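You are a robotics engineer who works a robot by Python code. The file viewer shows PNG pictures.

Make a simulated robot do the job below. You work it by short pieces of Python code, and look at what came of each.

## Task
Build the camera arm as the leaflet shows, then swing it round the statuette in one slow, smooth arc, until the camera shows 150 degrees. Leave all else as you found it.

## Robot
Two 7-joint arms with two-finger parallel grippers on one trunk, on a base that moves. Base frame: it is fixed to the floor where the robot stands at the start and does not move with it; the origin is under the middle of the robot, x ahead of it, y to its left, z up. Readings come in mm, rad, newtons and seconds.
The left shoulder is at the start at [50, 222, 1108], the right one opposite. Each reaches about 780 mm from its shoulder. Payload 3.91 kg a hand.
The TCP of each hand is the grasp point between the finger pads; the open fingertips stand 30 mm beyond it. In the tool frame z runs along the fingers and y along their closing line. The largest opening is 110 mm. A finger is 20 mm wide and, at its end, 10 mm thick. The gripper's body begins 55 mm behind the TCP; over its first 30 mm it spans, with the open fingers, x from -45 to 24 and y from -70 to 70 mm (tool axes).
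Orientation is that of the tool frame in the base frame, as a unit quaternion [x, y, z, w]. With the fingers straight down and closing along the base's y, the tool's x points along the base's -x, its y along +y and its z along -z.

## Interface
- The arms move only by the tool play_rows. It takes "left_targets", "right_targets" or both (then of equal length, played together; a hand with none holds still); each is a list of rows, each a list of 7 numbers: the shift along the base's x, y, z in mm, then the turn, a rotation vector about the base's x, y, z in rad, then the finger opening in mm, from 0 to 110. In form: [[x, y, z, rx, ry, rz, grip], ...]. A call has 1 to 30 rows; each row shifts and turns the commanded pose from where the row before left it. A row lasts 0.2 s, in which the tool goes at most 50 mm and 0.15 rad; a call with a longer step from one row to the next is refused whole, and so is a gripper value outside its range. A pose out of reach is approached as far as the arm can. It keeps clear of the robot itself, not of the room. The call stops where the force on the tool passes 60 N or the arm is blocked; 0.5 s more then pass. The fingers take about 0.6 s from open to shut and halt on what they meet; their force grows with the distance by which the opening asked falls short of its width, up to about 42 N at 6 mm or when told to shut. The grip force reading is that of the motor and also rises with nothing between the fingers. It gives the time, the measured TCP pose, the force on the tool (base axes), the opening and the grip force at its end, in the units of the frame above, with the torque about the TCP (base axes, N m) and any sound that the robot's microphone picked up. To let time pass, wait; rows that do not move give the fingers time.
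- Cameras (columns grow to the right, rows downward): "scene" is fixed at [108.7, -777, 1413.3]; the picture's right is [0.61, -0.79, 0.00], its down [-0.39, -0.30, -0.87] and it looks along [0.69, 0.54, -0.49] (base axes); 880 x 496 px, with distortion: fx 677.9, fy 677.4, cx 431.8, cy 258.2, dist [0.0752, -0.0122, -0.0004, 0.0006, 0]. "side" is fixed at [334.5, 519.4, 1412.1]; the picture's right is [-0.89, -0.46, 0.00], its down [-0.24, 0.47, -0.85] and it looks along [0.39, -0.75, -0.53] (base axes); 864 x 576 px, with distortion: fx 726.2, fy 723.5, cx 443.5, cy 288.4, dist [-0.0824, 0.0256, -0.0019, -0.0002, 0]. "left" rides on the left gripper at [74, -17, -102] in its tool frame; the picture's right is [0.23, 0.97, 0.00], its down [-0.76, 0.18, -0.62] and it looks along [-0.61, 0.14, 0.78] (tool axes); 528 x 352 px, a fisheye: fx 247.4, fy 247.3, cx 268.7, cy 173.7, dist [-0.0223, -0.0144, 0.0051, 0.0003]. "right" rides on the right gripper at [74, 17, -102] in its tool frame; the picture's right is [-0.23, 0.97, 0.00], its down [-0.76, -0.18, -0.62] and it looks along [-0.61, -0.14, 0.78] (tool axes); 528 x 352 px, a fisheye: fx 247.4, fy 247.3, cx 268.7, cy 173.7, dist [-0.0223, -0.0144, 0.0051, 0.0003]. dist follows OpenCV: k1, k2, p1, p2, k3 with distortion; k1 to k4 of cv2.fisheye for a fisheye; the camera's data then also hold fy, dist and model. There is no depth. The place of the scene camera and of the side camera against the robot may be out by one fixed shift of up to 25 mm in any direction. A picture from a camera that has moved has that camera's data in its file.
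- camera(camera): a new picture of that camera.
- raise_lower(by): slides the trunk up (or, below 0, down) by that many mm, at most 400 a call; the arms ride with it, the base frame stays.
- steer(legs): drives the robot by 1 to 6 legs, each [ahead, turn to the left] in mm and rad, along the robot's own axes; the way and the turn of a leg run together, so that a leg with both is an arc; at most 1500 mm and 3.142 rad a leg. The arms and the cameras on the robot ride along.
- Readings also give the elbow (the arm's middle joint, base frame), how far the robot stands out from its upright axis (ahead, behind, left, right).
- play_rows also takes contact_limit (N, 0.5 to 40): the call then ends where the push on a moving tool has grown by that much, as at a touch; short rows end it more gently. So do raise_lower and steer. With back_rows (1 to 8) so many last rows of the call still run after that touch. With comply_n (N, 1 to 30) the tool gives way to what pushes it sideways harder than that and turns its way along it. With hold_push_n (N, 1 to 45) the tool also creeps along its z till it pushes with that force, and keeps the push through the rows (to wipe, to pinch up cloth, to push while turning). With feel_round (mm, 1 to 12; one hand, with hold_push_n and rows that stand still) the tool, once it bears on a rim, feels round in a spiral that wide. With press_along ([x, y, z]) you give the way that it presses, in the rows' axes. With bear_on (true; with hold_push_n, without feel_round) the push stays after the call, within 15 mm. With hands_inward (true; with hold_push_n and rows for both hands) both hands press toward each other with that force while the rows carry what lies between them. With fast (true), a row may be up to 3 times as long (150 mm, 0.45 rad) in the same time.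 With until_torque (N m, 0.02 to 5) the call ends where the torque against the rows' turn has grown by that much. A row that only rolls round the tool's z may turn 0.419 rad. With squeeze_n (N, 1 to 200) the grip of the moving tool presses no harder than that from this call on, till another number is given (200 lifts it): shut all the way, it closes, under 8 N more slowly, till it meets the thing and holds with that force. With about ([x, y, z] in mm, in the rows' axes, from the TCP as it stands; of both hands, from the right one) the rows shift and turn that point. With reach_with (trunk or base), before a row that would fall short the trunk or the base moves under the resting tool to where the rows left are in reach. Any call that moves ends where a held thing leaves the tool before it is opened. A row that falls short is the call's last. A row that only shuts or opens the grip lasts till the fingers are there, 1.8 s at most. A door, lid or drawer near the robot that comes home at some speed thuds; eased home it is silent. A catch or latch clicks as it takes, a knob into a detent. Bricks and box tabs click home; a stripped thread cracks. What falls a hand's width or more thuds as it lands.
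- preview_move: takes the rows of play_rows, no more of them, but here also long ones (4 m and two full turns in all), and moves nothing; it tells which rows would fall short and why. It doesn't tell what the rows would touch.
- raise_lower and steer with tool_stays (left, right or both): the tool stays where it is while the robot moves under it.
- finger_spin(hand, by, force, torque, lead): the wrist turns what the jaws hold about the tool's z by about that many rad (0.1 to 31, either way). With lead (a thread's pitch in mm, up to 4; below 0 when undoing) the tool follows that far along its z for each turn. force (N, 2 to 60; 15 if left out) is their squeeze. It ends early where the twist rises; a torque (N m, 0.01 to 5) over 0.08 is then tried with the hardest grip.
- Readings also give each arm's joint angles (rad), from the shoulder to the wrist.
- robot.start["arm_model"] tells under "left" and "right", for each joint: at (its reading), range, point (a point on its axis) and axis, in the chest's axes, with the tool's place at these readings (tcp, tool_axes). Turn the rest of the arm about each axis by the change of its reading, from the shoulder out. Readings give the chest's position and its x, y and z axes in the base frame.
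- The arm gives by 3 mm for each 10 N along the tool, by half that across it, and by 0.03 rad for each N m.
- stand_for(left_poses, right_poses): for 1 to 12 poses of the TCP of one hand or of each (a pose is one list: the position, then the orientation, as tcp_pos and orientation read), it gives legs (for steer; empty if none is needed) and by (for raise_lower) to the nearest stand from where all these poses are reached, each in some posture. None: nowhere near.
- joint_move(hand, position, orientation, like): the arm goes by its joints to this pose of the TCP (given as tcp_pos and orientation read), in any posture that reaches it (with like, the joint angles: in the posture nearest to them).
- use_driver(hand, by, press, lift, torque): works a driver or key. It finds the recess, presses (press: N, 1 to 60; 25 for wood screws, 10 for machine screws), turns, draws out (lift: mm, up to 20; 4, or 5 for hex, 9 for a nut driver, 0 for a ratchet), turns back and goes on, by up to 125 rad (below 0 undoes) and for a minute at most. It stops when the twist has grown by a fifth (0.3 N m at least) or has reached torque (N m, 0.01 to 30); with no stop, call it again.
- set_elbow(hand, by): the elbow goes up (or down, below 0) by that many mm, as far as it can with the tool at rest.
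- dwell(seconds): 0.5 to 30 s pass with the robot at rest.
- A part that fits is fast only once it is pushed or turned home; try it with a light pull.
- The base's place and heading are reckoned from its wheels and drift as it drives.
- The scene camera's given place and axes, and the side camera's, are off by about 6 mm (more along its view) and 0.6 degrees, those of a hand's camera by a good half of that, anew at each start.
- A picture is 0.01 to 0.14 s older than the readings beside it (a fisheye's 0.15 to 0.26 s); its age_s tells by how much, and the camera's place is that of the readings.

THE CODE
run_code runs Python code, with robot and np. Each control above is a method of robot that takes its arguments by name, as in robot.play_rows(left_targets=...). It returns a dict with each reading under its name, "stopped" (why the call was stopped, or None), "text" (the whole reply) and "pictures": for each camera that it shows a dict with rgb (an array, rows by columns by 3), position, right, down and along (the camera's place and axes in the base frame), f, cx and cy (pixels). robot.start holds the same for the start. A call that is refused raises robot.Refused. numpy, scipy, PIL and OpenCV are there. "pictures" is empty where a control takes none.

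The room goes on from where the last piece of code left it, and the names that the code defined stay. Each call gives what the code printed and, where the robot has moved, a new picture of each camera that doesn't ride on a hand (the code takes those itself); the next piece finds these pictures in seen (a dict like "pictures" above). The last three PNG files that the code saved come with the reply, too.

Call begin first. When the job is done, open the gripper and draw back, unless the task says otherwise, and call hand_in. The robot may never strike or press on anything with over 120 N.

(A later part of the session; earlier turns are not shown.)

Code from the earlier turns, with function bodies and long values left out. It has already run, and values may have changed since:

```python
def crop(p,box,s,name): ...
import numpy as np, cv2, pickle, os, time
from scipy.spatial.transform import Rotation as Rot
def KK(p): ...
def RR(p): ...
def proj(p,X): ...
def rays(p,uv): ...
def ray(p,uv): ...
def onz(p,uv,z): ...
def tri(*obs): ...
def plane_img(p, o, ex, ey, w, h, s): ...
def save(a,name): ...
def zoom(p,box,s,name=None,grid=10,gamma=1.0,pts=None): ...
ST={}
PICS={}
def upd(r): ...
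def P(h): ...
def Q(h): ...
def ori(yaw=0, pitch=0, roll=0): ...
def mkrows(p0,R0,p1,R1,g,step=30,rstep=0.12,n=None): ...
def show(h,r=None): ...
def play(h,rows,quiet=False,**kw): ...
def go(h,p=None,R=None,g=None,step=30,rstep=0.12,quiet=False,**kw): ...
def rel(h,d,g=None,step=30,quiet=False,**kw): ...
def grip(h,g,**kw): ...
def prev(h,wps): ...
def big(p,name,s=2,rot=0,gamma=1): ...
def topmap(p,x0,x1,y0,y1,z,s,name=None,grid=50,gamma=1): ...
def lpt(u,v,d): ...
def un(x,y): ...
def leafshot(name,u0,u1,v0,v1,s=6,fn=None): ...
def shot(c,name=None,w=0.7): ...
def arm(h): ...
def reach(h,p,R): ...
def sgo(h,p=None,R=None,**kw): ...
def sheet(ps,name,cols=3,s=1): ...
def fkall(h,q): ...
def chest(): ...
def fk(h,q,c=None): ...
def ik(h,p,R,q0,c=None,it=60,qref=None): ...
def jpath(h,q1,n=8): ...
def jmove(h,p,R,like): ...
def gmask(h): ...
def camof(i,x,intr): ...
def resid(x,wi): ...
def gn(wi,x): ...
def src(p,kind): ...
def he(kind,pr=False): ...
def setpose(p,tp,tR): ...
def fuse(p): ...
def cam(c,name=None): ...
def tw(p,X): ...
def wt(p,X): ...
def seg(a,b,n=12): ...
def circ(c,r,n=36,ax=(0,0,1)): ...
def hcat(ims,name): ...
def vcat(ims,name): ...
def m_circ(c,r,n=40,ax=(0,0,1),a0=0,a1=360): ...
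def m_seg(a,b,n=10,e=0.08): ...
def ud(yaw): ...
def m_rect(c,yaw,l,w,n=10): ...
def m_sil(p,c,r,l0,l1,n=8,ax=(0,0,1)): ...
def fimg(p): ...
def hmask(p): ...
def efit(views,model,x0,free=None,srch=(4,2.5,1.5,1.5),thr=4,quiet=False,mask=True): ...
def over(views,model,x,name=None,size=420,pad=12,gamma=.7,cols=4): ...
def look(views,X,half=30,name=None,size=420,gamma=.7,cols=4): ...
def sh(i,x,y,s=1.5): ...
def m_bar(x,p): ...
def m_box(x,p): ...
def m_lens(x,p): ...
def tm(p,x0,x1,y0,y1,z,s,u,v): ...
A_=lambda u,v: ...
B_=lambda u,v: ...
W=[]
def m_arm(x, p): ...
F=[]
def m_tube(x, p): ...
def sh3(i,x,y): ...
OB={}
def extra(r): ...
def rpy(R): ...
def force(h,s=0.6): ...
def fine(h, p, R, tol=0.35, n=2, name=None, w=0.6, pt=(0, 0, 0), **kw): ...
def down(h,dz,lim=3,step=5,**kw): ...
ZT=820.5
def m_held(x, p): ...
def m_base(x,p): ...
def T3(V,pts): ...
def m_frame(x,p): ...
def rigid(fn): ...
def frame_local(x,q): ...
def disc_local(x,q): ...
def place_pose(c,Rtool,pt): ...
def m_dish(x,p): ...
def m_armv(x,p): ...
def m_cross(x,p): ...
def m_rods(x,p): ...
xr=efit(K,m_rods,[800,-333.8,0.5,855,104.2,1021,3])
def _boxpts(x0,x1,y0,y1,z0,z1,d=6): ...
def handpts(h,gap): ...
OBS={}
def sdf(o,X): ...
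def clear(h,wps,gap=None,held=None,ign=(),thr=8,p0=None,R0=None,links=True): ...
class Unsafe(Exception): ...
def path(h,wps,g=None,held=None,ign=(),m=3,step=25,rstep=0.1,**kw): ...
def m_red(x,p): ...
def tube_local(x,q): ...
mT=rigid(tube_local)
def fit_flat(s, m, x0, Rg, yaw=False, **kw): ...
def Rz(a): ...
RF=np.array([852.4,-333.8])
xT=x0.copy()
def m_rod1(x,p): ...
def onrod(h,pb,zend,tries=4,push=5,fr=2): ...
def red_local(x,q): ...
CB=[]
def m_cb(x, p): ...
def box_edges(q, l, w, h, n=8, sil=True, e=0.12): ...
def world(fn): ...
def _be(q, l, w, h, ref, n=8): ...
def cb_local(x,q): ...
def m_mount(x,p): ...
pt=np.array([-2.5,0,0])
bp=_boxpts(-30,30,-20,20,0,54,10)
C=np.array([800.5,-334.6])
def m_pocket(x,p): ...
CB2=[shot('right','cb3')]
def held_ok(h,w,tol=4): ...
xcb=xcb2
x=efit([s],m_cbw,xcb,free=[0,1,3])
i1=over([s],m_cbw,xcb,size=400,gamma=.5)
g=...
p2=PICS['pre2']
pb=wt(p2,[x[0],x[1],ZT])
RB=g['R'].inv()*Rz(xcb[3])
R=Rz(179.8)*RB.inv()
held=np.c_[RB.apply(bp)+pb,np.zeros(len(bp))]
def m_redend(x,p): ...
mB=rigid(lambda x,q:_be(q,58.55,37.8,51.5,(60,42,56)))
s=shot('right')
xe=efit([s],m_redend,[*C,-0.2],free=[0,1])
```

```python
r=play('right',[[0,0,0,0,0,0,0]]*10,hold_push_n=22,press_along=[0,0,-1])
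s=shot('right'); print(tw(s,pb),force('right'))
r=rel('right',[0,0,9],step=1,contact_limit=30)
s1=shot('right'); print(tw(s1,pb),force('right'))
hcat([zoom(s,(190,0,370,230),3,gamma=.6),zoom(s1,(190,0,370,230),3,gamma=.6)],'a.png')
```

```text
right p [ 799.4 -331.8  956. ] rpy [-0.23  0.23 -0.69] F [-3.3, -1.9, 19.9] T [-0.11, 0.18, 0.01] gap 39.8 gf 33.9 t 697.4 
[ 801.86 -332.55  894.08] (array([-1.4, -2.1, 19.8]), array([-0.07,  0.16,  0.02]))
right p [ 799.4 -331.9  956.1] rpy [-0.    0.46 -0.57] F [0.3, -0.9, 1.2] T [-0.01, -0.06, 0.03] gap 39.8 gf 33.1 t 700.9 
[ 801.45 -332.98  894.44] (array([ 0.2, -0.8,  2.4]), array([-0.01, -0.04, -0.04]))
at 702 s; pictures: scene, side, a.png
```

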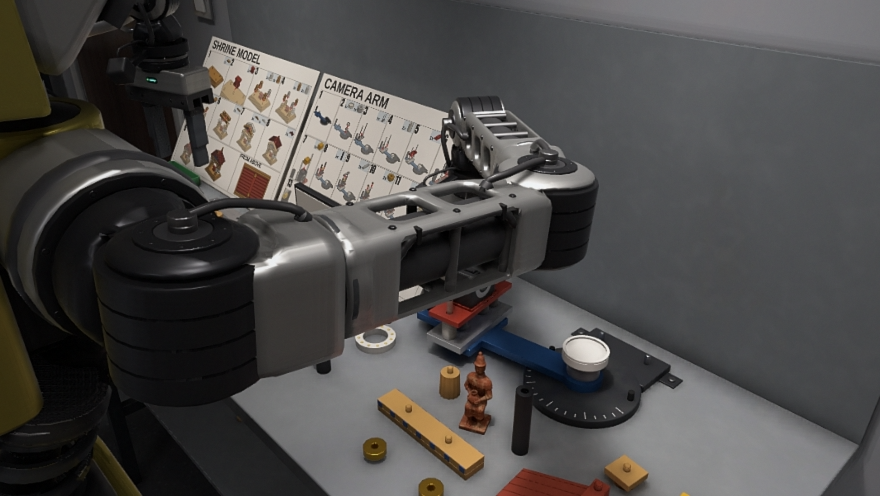

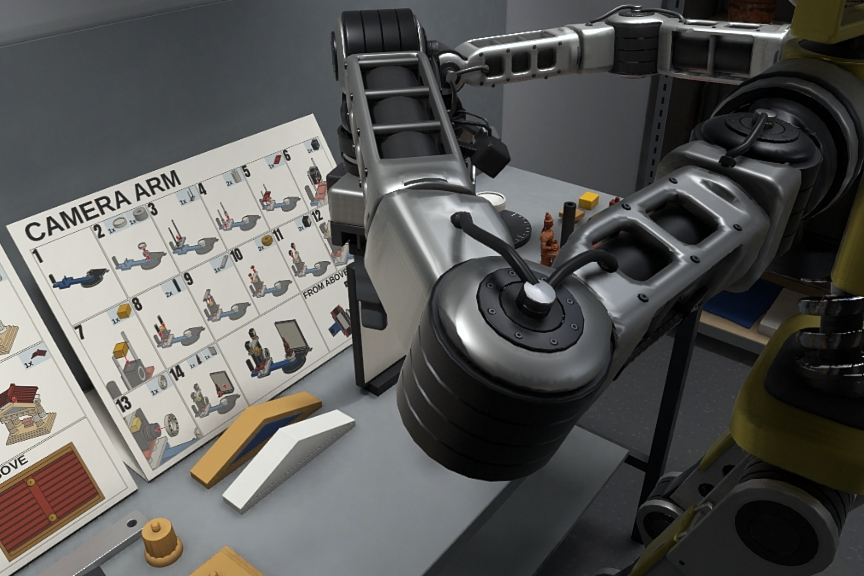

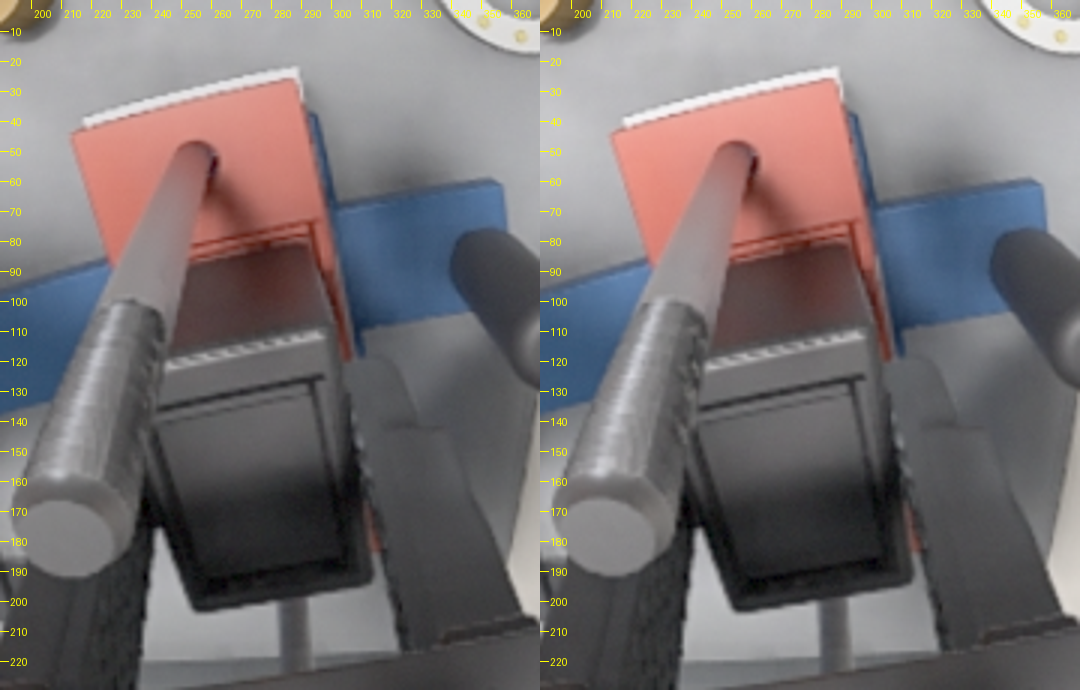

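```python
r=rel('right',[0,0,5],step=1,contact_limit=10)
s2=shot('right'); print(tw(s2,pb),force('right'))
def m_redend3(x,p):
    M=m_redend(x,p); M[:,2]=x[3]; return M
for q in (s1,s2):
    xe=efit([q],m_redend3,[801.4,-332.9,-0.2,tw(q,pb)[2]],free=[0,1]); print(wt(q,[xe[0],xe[1],xe[3]]))
hcat([zoom(s1,(200,15,310,110),5,gamma=.6),zoom(s2,(200,15,310,110),5,gamma=.6)],'a.png')
down('right',9,lim=8,step=1); print(tw(shot('right'),pb))
```

```text
right p [ 798.1 -333.7  956.5] rpy [-0.23  0.69 -0.57] F [-0.9, -0.2, -3.7] T [-0.02, 0.07, 0.02] gap 39.8 gf 33.6 t 703.4 
[ 800.67 -332.9   896.06] (array([-2.3, -1.2, -3.9]), array([-0.05,  0.14, -0.02]))
fit [ 801.54 -332.93   -0.2   894.44] n 44 / 44 mad 0.20
[-2.61  0.05 60.89]
fit [ 800.77 -332.94   -0.2   896.06] n 44 / 44 mad 0.23
[-2.63 -0.03 60.89]
   >> stopped in row 8 (right hand): the force on the tool changed by as much as was asked; the commanded pose now lies on the row's line, as far along as the tool got
right p [ 797.9 -332.7  955.3] rpy [-0.    0.46 -0.57] F [-1.4, 0.6, 1.4] T [-0.01, -0.08, 0.0] gap 39.8 gf 33.5 t 706.8 STOP stopped in row 8 (right hand): the force on the tool changed by as much as was asked; the commanded pose now lies on the row's line, as far along as the tool got
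[ 800.66 -333.19  894.07]
at 708 s; pictures: scene, side, a.png
```

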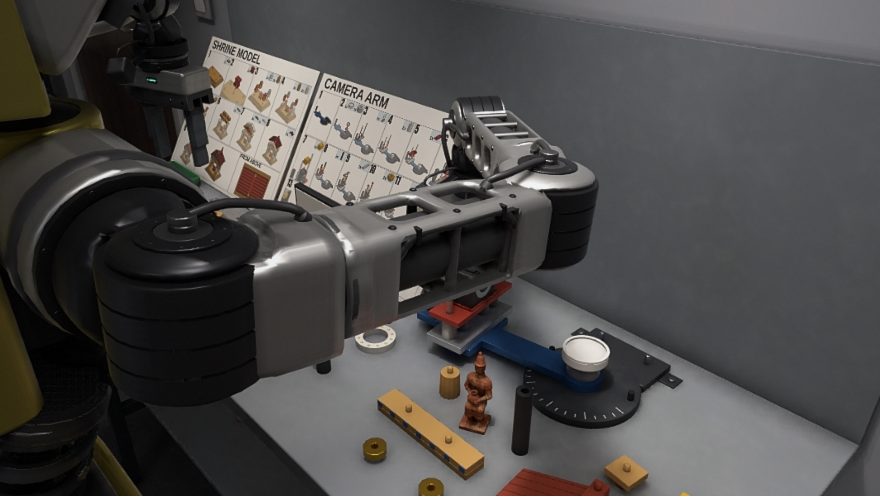

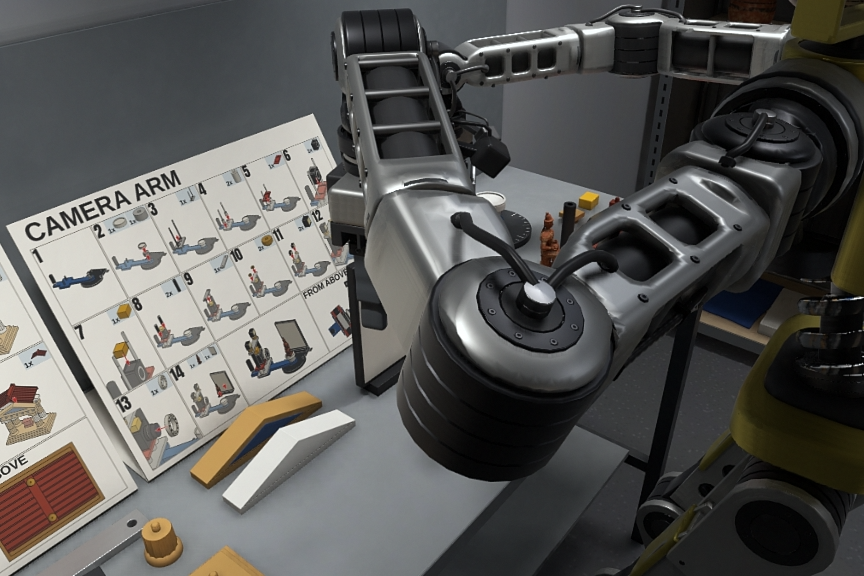

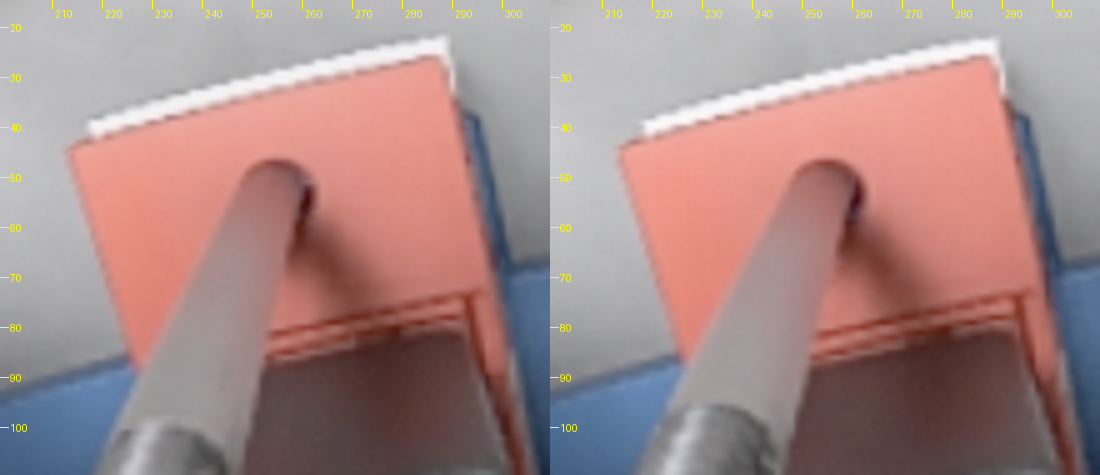

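```python
grip('right',56); rel('right',[0,0,110],step=6,contact_limit=6,quiet=True)
C=np.array([800.8,-333.2]); OBS['cam_m']=('box',*C,0,60,40,949)
sc1=shot('right','cam_top')
Y=[]
for i,(p,R) in enumerate([([700,-690,960],ori(-30,0)),([690,-700,950],ori(-100,0)),([690,-690,950],ori(-170,0))]):
    path('right',([([760,-480,1070],ori(-20,0))] if i==0 else [])+[(p,R)],g=60); Y.append(shot('right',f'y{i}'))
def ye_local(x,q): return _be(q,x[0],x[1],x[2],(38,28,22))
xy_=[680,-697,ZT,90,38,28,22]
for k in range(2):
    m_y=world(ye_local); xy_=efit(Y,m_y,xy_,free=[0,1,3,4,5,6],srch=(6,4,2.5,1.5))
def m_pock(x,p): return np.concatenate([m_rect([x[0],x[1],x[3]],x[2],x[4],x[5],10),m_rect([x[0],x[1],x[3]],x[2],x[6],x[7],10)])
xpk=efit(CB+[F[1],PICS['g_sp1']],m_pock,[624.54,-276.76,83.2,875,40,30,44,34],srch=(2,1.5,1.5))
vcat([over(Y,m_y,xy_,size=300),over(CB+[F[1]],m_pock,xpk,size=380,gamma=.5)],'a.png')
```

```text
right p [ 799.1 -333.3  956.4] rpy [-0.    0.46 -0.57] F [0.0, 0.0, 0.5] T [-0.03, -0.03, 0.0] gap 55.8 gf 0.1 t 708.2 
right at [ 697.4 -690.   959.4] [ -0.08  -0.14 -29.8 ] elbow [416.7, -742.9, 1164.5] chest z 1183.7
right at [ 691.7 -700.7  950.6] [  -0.15   -0.18 -100.07] elbow [408.4, -742.4, 1159.1] chest z 1188.1
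right at [ 690.6 -688.8  950.7] [   0.37    0.31 -170.24] elbow [408.5, -745.8, 1162.5] chest z 1188.2
fit [ 680.53 -693.67  820.5    83.71   34.81   24.34   19.21] n 143 / 144 mad 0.36
fit [ 680.53 -693.67  820.5    83.71   34.81   24.35   19.21] n 143 / 144 mad 0.36
fit [ 624.54 -277.39   83.06  874.75   39.91   32.12   40.71   34.73] n 337 / 400 mad 0.68
at 726 s; pictures: scene, side, a.png
```

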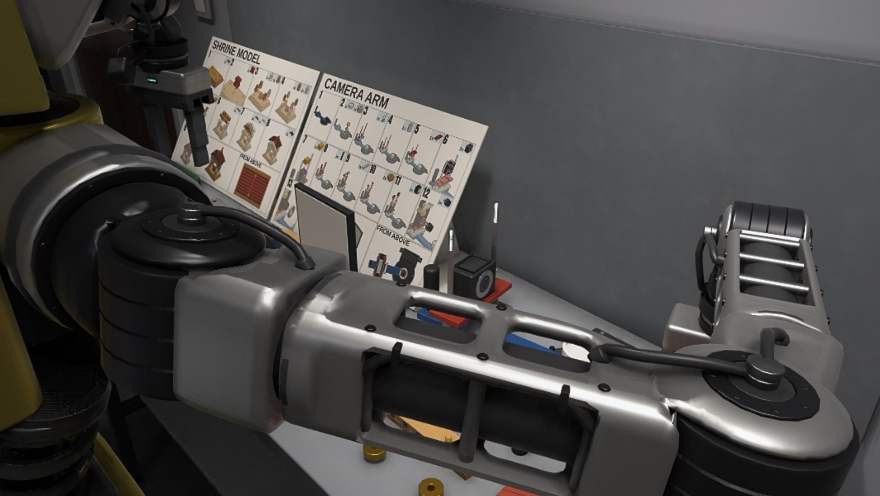

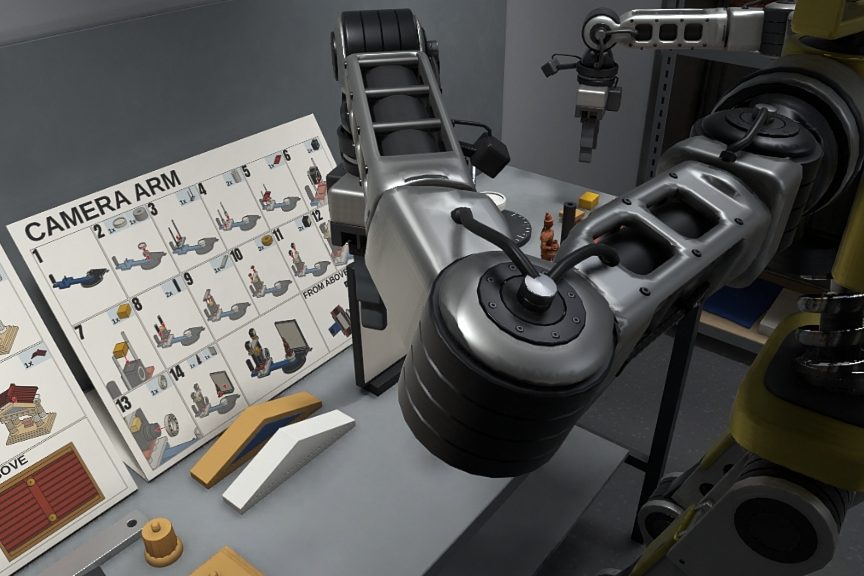

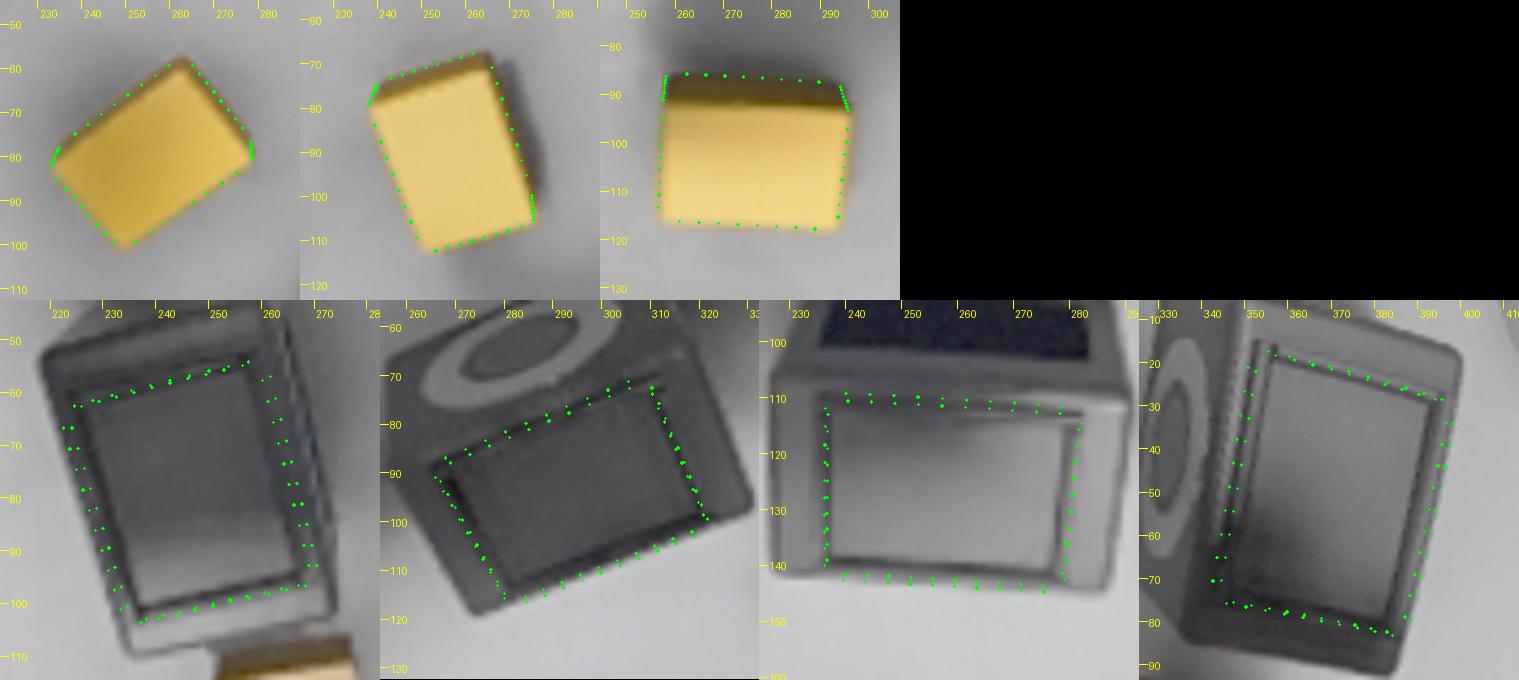

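```python
def pick(h,tcp,R,g0,check,w,sq=35,hover=36,ign=(),via=(),name=None,lift=40):
    path(h,list(via)+[(tcp+[0,0,hover+40],R),(tcp+[0,0,hover+4],R)],g=g0,ign=ign)
    s=fine(h,tcp+[0,0,hover],R,n=1)
    d=check(s)
    if np.abs(d).max()>3: big(s,'a.png'); raise Unsafe(f'thing not in place at hover {d}')
    if clear(h,[(tcp,R)],ign=ign)<1: raise Unsafe('tight')
    r=down(h,s['T'][2]-tcp[2],lim=4,step=3,quiet=True)
    s=shot(h,'pre'); d=check(s); print('pre-grasp',s['T'],'offset',d)
    if r['stopped'] or np.abs(d).max()>3: big(s,'a.png'); raise Unsafe('thing not in place')
    grip(h,0,squeeze_n=sq); held_ok(h,w)
    g=shot(h,name); g['d']=d; g['pre']=s
    rel(h,[0,0,lift],step=8,quiet=True); held_ok(h,w)
    return g
def chk_box(fn,x):
    def f(s):
        m=world(fn); y=efit([s],m,x,free=[0,1],srch=(5,3,2,1.5)); return (y-np.array(x))[:2]
    return f
R=ori(xy_[3]-180,0); tcp=place_pose([xy_[0],xy_[1],ZT+37],R,pt)
OBS['yellow']=('box',xy_[0],xy_[1],xy_[3],36,25,841)
g=pick('right',tcp,R,42,chk_box(ye_local,xy_),25,name='g_ye'); del OBS['yellow']
pb=wt(g['pre'],[xy_[0]+g['d'][0],xy_[1]+g['d'][1],ZT]); print(pb); pb[1]=0
RB=g['R'].inv()*Rz(xy_[3]); R=Rz(179.8)*RB.inv()
bp=_boxpts(-18,18,-13,13,0,20,9); held=np.c_[RB.apply(bp)+pb,np.zeros(len(bp))]
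m_cbw=world(cb_local); xcm=efit([sc1],m_cbw,[*C,894.2,179.8,58.55,37.8,51.5],free=[0,1])
path('right',[([690,-660,1000],g['R']),([740,-480,1090],ori(-40,0)),(place_pose([*C,1045],R,pb),R),(place_pose([*C,965],R,pb),R)],held=held)
s=fine('right',[*C,955],R,pt=pb,n=1)
xe=efit([s],m_redend,[*C,-0.2],free=[0,1]); m_cbw=world(cb_local); x=efit([s],m_cbw,xcm,free=[0,1],srch=(2,1.5)); print(tw(s,pb))
mB=rigid(lambda x,q:_be(q,34.8,24.3,19.2,(38,28,22))); mB.R0=RB
zoom(s,(200,10,340,200),4,'a.png',pts=np.r_[proj(s,m_cbw(x,s)[:,:3]),proj(s,mB(np.r_[pb,0,0,0],s)[:,:3])],gamma=.6)
```

```text
right at [ 676.6 -688.9  897.8] [ -0.17   0.15 -96.65] elbow [396.5, -744.7, 1150.4] chest z 1183.3
fine err [-1.33  1.28 -0.61] [ 0.14 -0.42 -0.24]
fit [ 680.08 -693.39  820.5    83.71   34.81   24.35   19.21] n 48 / 48 mad 0.20
  close: {('finger', 'table'): (7.0, [681.0, -691.0, 858.0])}
fit [ 680.59 -693.31  820.5    83.71   34.81   24.35   19.21] n 47 / 48 mad 0.31
pre-grasp [ 683.79 -692.98  856.19] offset [0.06 0.36]
right p [ 683.3 -692.7  856.3] rpy [ -0.39  -0.26 -96.  ] F [-0.6, -0.6, 0.2] T [0.0, -0.01, -0.01] gap 24.7 gf 27.4 t 735.7 
[-0.55 -2.92 35.71]
fit [ 800.4  -333.83  894.2   179.8    58.55   37.8    51.5 ] n 45 / 48 mad 0.53
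right at [ 800.5 -331.3  999.3] [-0.34  0.    0.23] elbow [596.8, -535.0, 1182.0] chest z 1183.6
fine err [-0.5  1.  -0. ] [-0.17 -0.02  0.36]
fit [ 800.88 -333.63   -0.2 ] n 44 / 44 mad 0.13
fit [ 799.54 -333.86  894.2   179.8    58.55   37.8    51.5 ] n 35 / 48 mad 0.49
[ 801.29 -334.1   955.  ]
at 745 s; pictures: scene, side, a.png
```

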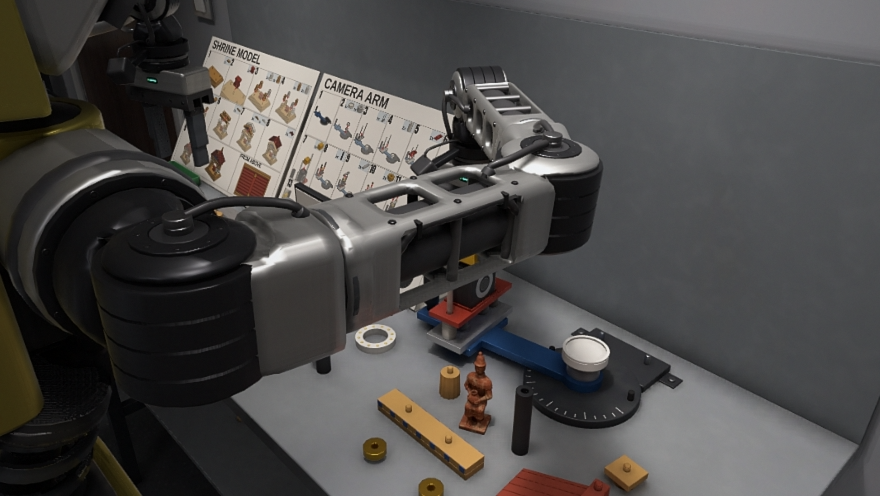

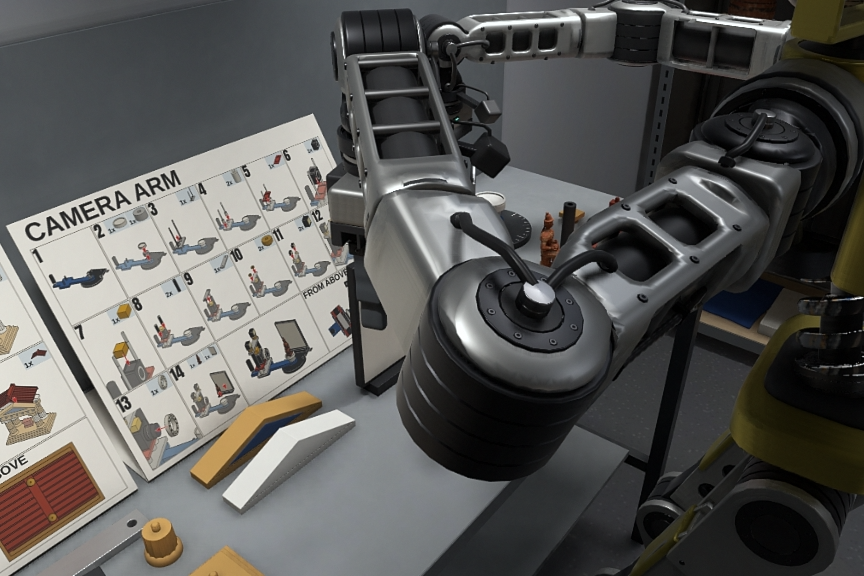

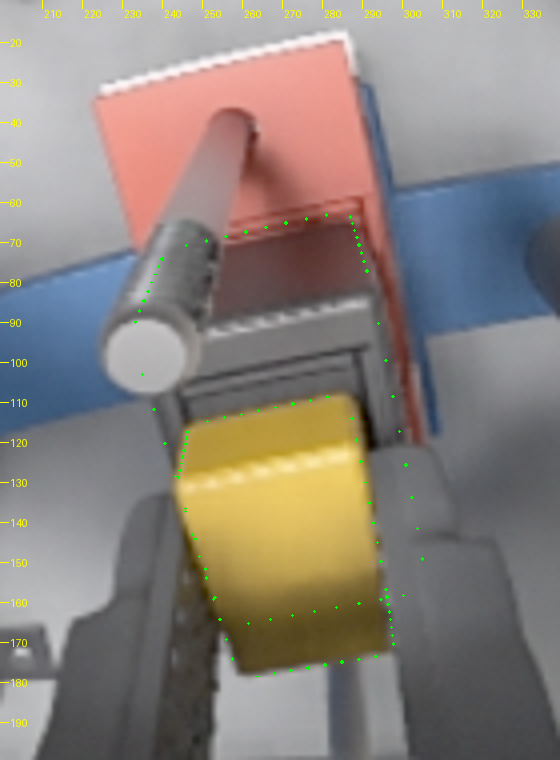

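```python
rel('right',[-0.6,0.3,-2],step=1,quiet=True)
down('right',10,lim=4,step=1); s=shot('right'); print(tw(s,pb),force('right'))
r=play('right',[[0,0,0,0,0,0,0]]*5,hold_push_n=12,feel_round=2.5,press_along=[0,0,-1])
s=shot('right'); print(tw(s,pb),force('right'))
zoom(s,(200,10,340,200),3,'a.png',gamma=.6)
```

```text
>> heard: snap
   >> stopped in row 9 (right hand): the force on the tool changed by as much as was asked; the commanded pose now lies on the row's line, as far along as the tool got
right p [ 799.4 -333.2  982.8] rpy [-0.34 -0.23 -0.34] F [1.9, -1.3, -0.1] T [-0.03, -0.03, 0.03] gap 24.6 gf 33.3 t 748.3 STOP stopped in row 9 (right hand): the force on the tool changed by as much as was asked; the commanded pose now lies on the row's line, as far along as the tool got
[ 800.33 -333.31  946.92] (array([ 1. , -1.4,  0.3]), array([-0.08, -0.01,  0.03]))
   >> the right tool went since the first touch: [1.3, -0.3, 0.0]
right p [ 801.6 -332.2  982.2] rpy [-0.23  0.    0.34] F [-2.1, -0.1, 6.9] T [-0.05, 0.03, -0.2] gap 24.6 gf 33.3 t 766.5 
[ 801.74 -332.84  946.19] (array([-1.8,  0.1,  6.4]), array([-0.05,  0.02, -0.12]))
at 768 s; pictures: scene, side, a.png
```

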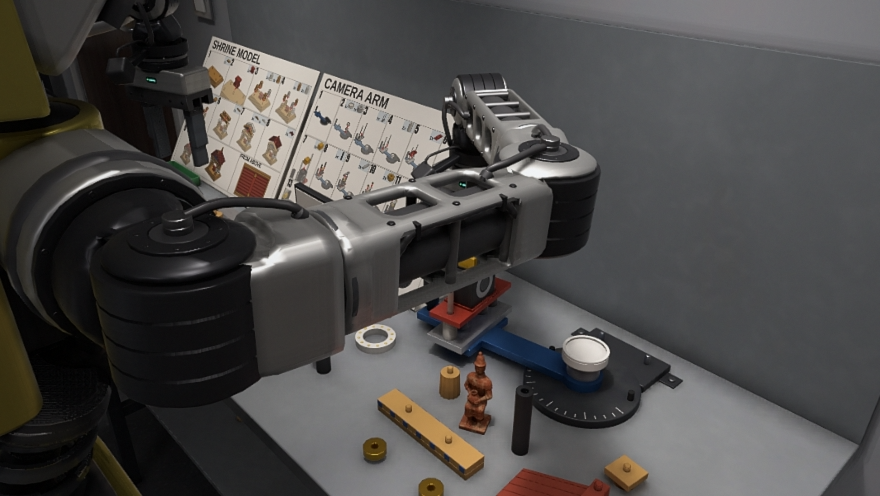

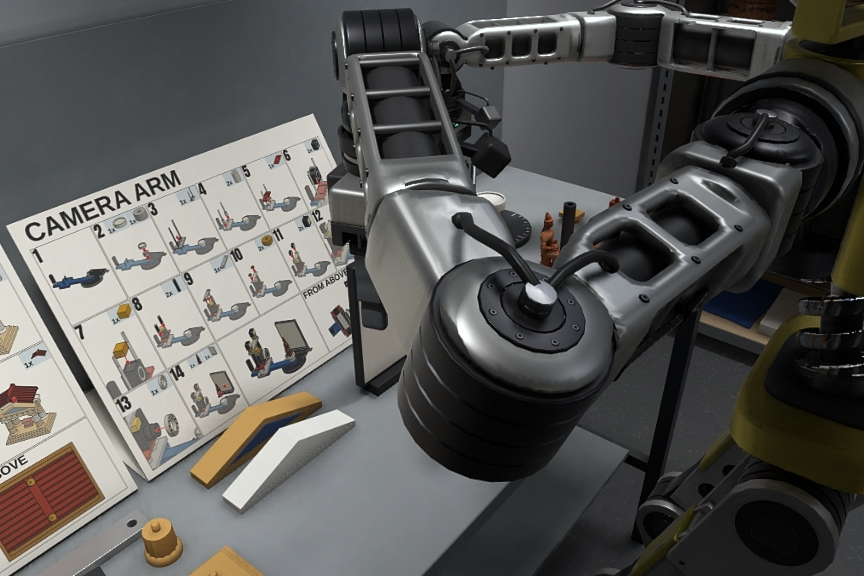

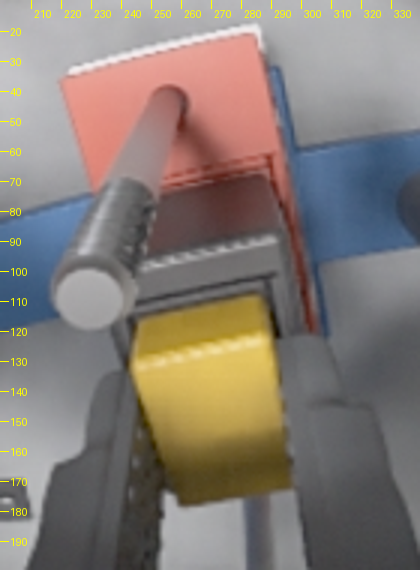

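```python
rel('right',[0,0,2.5],quiet=True); grip('right',45); rel('right',[0,0,90],step=6,contact_limit=6,quiet=True)
OBS['batt']=('box',*C,0,36,25,967)
sb=shot('right','batt_top')
T2=[]
for i,(p,R) in enumerate([([660,-490,1000],ori(-10,0)),([655,-520,990],ori(-100,0))]):
    path('right',([([740,-450,1070],ori(-10,0))] if i==0 else [])+[(p,R)],g=60); T2.append(shot('right',f't2_{i}'))
X,e=tri((W[0],(130,24)),(W[4],(100,114))); print(X,e)
OB['tube2']=efit(T2+[W[0],W[4],F[3]],m_tube,[*X,10,4.6])
X,e=tri((F[2],(143,58)),(PICS['g_cb'] if False else CB[0],(206,22))); print(X,e)
V1=[F[2],CB[0],CB2[0],CB[2]]
OB['tube1']=efit(V1,m_tube,[*X,10,4.6])
vcat([over(T2+[W[0],W[4]],m_tube,OB['tube2'],size=250,gamma=.5),over(V1,m_tube,OB['tube1'],size=250,gamma=.5)],'a.png')
```

```text
right p [ 800.6 -334.1  979.4] rpy [ 0.    0.   -0.11] F [0.0, 0.0, -0.4] T [0.02, 0.02, 0.02] gap 44.9 gf 0.1 t 768.8 
right at [ 658.5 -491.2 1000. ] [-0.1  -0.12 -9.98] elbow [475.4, -714.6, 1172.9] chest z 1183.9
right at [ 657.5 -518.1  989.6] [   0.18   -0.15 -100.39] elbow [453.0, -721.8, 1167.3] chest z 1186.2
[ 658.82 -501.65  910.42] [1.3, 1.3]
fit [ 657.33 -503.73  908.63    9.8     4.48] n 316 / 320 mad 0.30
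[ 620.38 -216.5   909.52] [0.3, 0.3]
fit [ 620.59 -215.58  908.26    9.91    4.6 ] n 158 / 256 mad 0.26
at 781 s; pictures: scene, side, a.png
```

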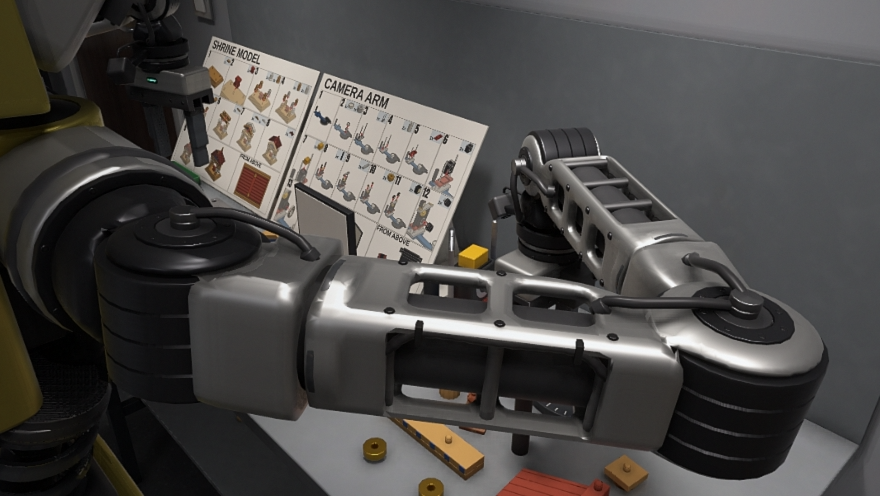

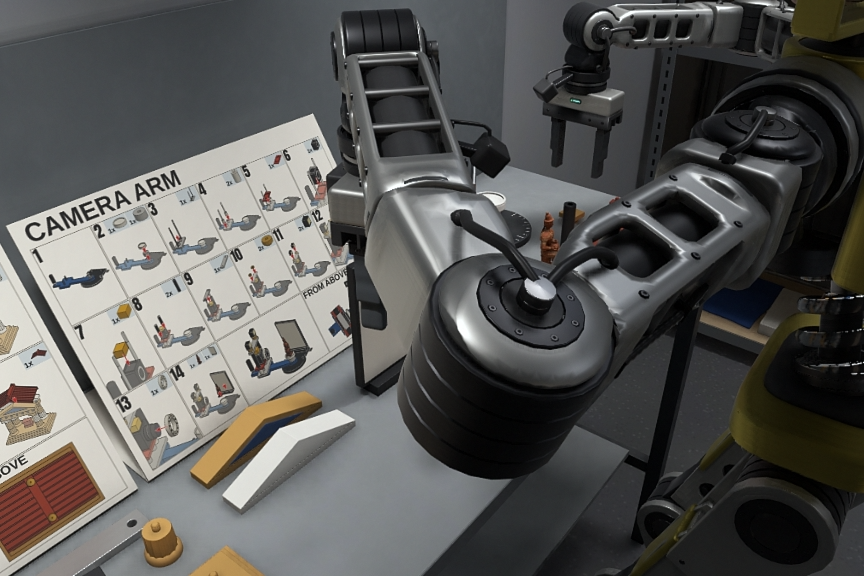

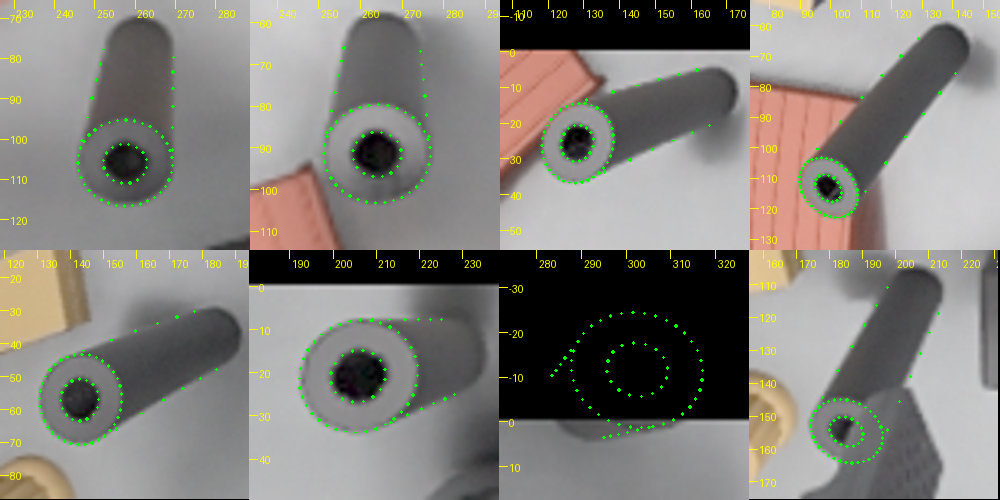

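```python
upd(robot.raise_lower(by=45)); print(ST['chest position'])
def chk_tube(c):
    def f(s):
        y=efit([s],m_tube,c,free=[0,1],srch=(4,2.5,1.5)); return (y-np.array(c))[:2]
    return f
def get_tube(nm,yaw,via=()):
    global g,pb,xT,held
    c=OB[nm]; R=ori(yaw,0); tcp=np.array([c[0],c[1],c[2]+2])
    OBS[nm]=('cyl',c[0],c[1],10,c[2])
    g=pick('right',tcp,R,36,chk_tube(c),20,sq=35,name='g_'+nm,via=via,lift=30); del OBS[nm]
    s=shot('right'); mT.R0=g['R'].inv(); x0=np.array([*wt(g['pre'],c[:3]+[*g['d'],0]),0,0,0,c[3],c[4],c[2]-ZT]); x0[1]=0; print(x0)
    xT=efit([s],mT,x0,free=[0,1,3,4],srch=(3,2,1.5)); 
    Rt=Rot.from_rotvec(np.radians(xT[3:6]))*mT.R0; pb=xT[:3]+Rt.apply([0,0,-xT[8]]); print('bottom in tool',pb)
    held=np.array([[*(pb+Rt.apply([0,0,z])),11] for z in np.arange(10,xT[8],10)])
    return s,Rt
s,Rt=get_tube('tube2',-20)
i1=over([s],mT,xT,size=400,gamma=.5)
R=Rz(-15)*Rt.inv(); R=Rz(-8-rpy(R)[2])*R; print(rpy(R))
path('right',[([680,-520,1060],R),([790,-420,1140],R),(place_pose([*RF,1042],R,pb),R)],held=held)
print(clear('right',[(place_pose([*RF,894],R,pb),R)],thr=15)); print(reach('right',place_pose([*RF,894],R,pb),R))
s=shot('right'); x=efit([s,sb],m_rods,xr,free=[0,1]); hcat([i1,over([s],m_rods,x,size=500,gamma=.6)],'a.png')
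```

```text
[293.0, -236.6, 1229.6]
  close: {('finger', 'statue'): (-0.6, [657.0, -504.0, 951.0])}
Traceback (most recent call last):
  File "code94", line 17, in <module>
    s,Rt=get_tube('tube2',-20)
         ~~~~~~~~^^^^^^^^^^^^^
  File "code94", line 11, in get_tube
    g=pick('right',tcp,R,36,chk_tube(c),20,sq=35,name='g_'+nm,via=via,lift=30); del OBS[nm]
  File "code91", line 3, in pick
    path(h,list(via)+[(tcp+[0,0,hover+40],R),(tcp+[0,0,hover+4],R)],g=g0,ign=ign)
    ~~~~^^^^^^^^^^^^^^^^^^^^^^^^^^^^^^^^^^^^^^^^^^^^^^^^^^^^^^^^^^^^^^^^^^^^^^^^^
Unsafe: too close
at 782 s; pictures: scene, side
```

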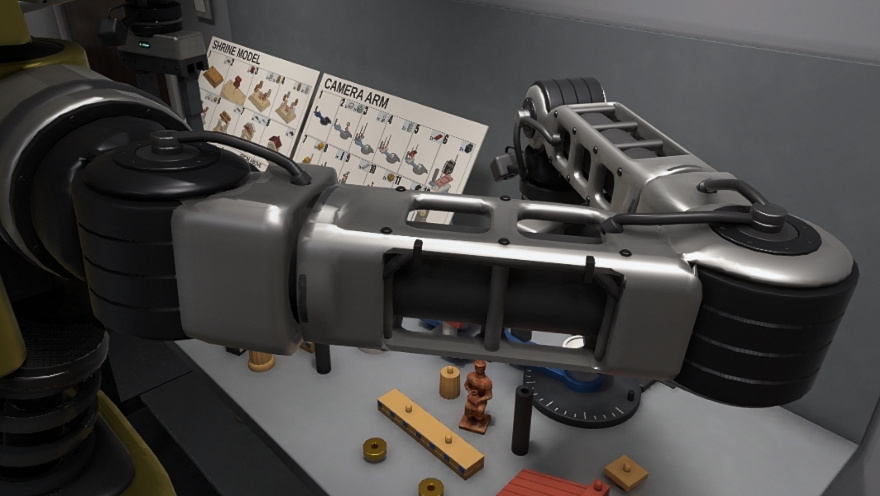

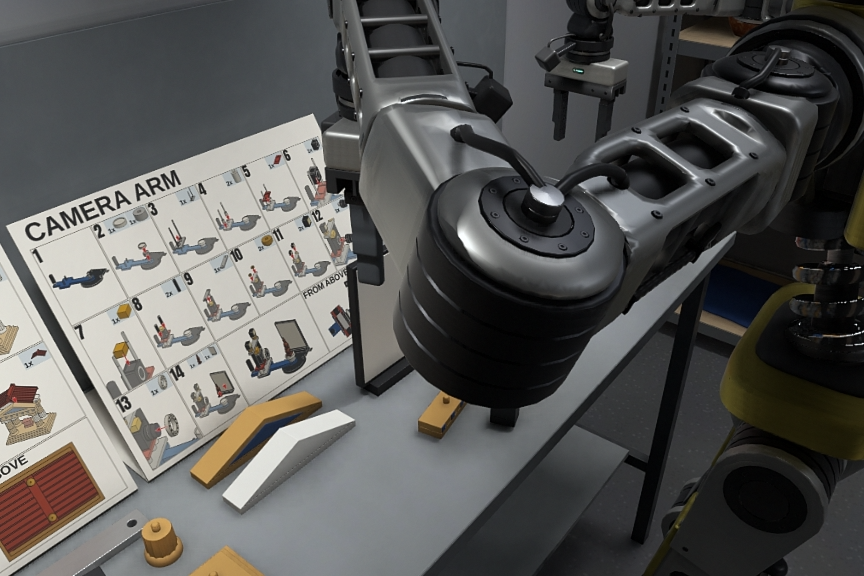

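```python
grip('right',36)
s,Rt=get_tube('tube2',-100)
i1=over([s],mT,xT,size=400,gamma=.5)
R=Rt.inv(); R=Rz(-8-rpy(R)[2])*R; print(rpy(R))
path('right',[([657,-503,1045],g['R']),([700,-500,1080],R),([790,-420,1140],R),(place_pose([*RF,1042],R,pb),R)],held=held)
print(clear('right',[(place_pose([*RF,894],R,pb),R)],thr=15)); print(reach('right',place_pose([*RF,894],R,pb),R))
s=shot('right'); x=efit([s,sb],m_rods,xr,free=[0,1]); hcat([i1,over([s],m_rods,x,size=500,gamma=.6)],'a.png')
```

```text
right p [ 657.7 -517.4 1034.5] rpy [   0.18   -0.15 -100.23] F [-0.5, 0.1, -0.4] T [0.03, 0.03, 0.0] gap 36.0 gf 0.1 t 783.2 
right at [ 657.1 -504.9  951.9] [ -0.42   0.21 -99.66] elbow [462.3, -715.1, 1177.8] chest z 1229.6
fine err [-0.27  0.09  1.22] [-0.06  0.36  0.24]
fit [ 657.53 -503.29  908.63    9.8     4.48] n 64 / 64 mad 0.34
  close: {('finger', 'tube2'): (7.5, [658.0, -503.0, 936.0])}
fit [ 657.67 -503.38  908.63    9.8     4.48] n 63 / 64 mad 0.32
pre-grasp [ 657.58 -503.39  909.77] offset [0.34 0.36]
right p [ 658.  -504.2  909.5] rpy [   0.31    0.19 -100.23] F [-0.3, 1.2, 0.4] T [-0.01, -0.01, 0.04] gap 18.1 gf 33.1 t 790.7 
[ 0.03  0.    1.14  0.    0.    0.    9.8   4.48 88.13]
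fit [ 0.31  0.13  1.14 -0.13 -1.15  0.    9.8   4.48 88.13] n 35 / 68 mad 0.22
bottom in tool [-1.65 -0.15 89.25]
[ 0.18  1.28 -8.  ]
right at [ 852.  -332.1 1130.8] [ 0.14  1.27 -8.03] elbow [601.1, -457.4, 1275.3] chest z 1232.9
  close: {('finger', 'rodF'): (4.6, [852.0, -333.0, 1049.0]), ('finger', 'cam_m'): (9.6, [853.0, -334.0, 983.0])}
4.6
(True, 'every row is in reach')
fit [ 800.01 -333.57    0.05  856.45  104.   1022.22    3.67] n 209 / 320 mad 0.80
at 802 s; pictures: scene, side, a.png
```

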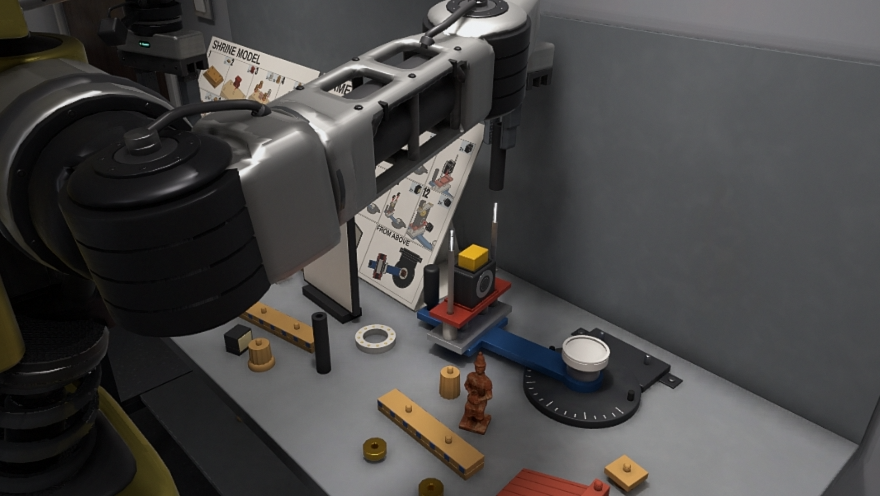

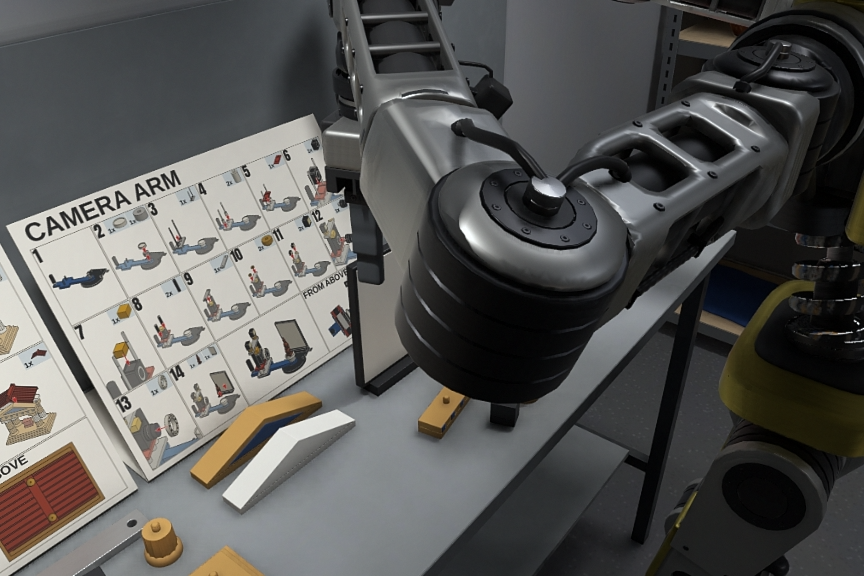

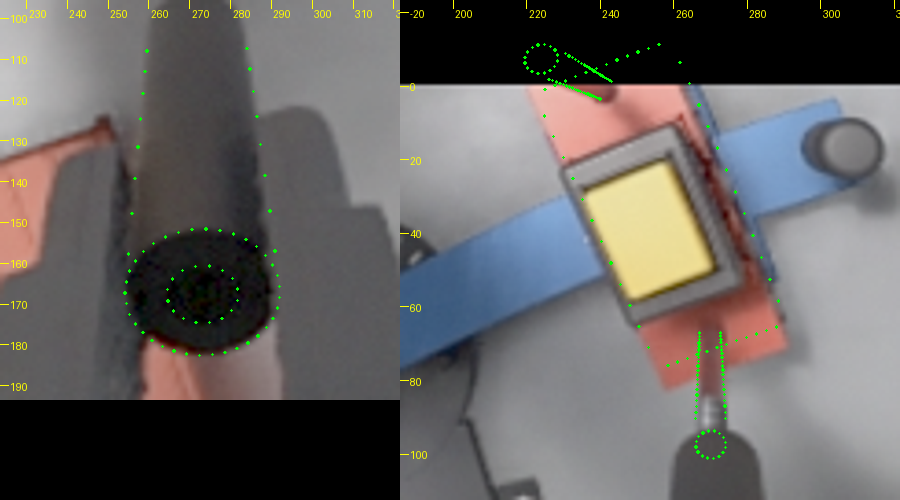

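```python
def tube2_local(x,q):
    a=np.degrees(np.arctan2(q['position'][1],q['position'][0]))
    return np.concatenate([tube_local(x,q),m_circ([0,0,-x[2]],x[0],14,a0=a-70,a1=a+70)])
mT2=rigid(tube2_local); mT2.R0=g['R'].inv()
x0=xT.copy(); x0[3:6]=0; x0[0]=0.1
xT=efit([s],mT2,x0,free=[0,1,3,4],srch=(2,1.5,1.5))
Rt=Rot.from_rotvec(np.radians(xT[3:6]))*mT2.R0; pb=xT[:3]+Rt.apply([0,0,-xT[8]]); print('bottom in tool',pb)
R=Rt.inv(); R=Rz(-8-rpy(R)[2])*R; print(rpy(R))
RF=np.array([852.2,-333.6]); RN=np.array([748.2,-333.6])
s=fine('right',[*RF,1028],R,pt=pb,n=2); over([s],mT2,xT,'a.png',size=500,gamma=.5,pad=25)
if abs(xT[4])<0.8:
    s=onrod('right',pb,899)
    if tw(s,pb)[2]<902:
        down('right',9,lim=6,step=1); s=shot('right'); print(tw(s,pb),force('right'))
```

```text
fit [ 0.17  0.2   1.14 -0.13 -0.22  0.    9.8   4.48 88.13] n 56 / 82 mad 0.20
bottom in tool [-0.38 -0.07 89.27]
[ 0.18  0.35 -8.  ]
fine err [0.59 1.18 0.65] [0.03 0.12 0.23]
 at [ 851.77 -333.19  986.04] [-0.3, 0.4, -0.3]
 at [ 852.2  -333.75  897.04] [-0.4, -0.5, 0.5]
   >> stopped in row 7 (right hand): the force on the tool changed by as much as was asked; the commanded pose now lies on the row's line, as far along as the tool got
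right p [ 850.9 -334.3  984.8] rpy [-0.02  0.23 -8.26] F [0.4, 0.3, 0.5] T [-0.03, -0.01, 0.0] gap 18.4 gf 32.5 t 820.2 STOP stopped in row 7 (right hand): the force on the tool changed by as much as was asked; the commanded pose now lies on the row's line, as far along as the tool got
[ 851.34 -333.21  894.95] (array([ 0.2, -0.3,  1.3]), array([-0.04,  0.02, -0.02]))
at 822 s; pictures: scene, side, a.png
```

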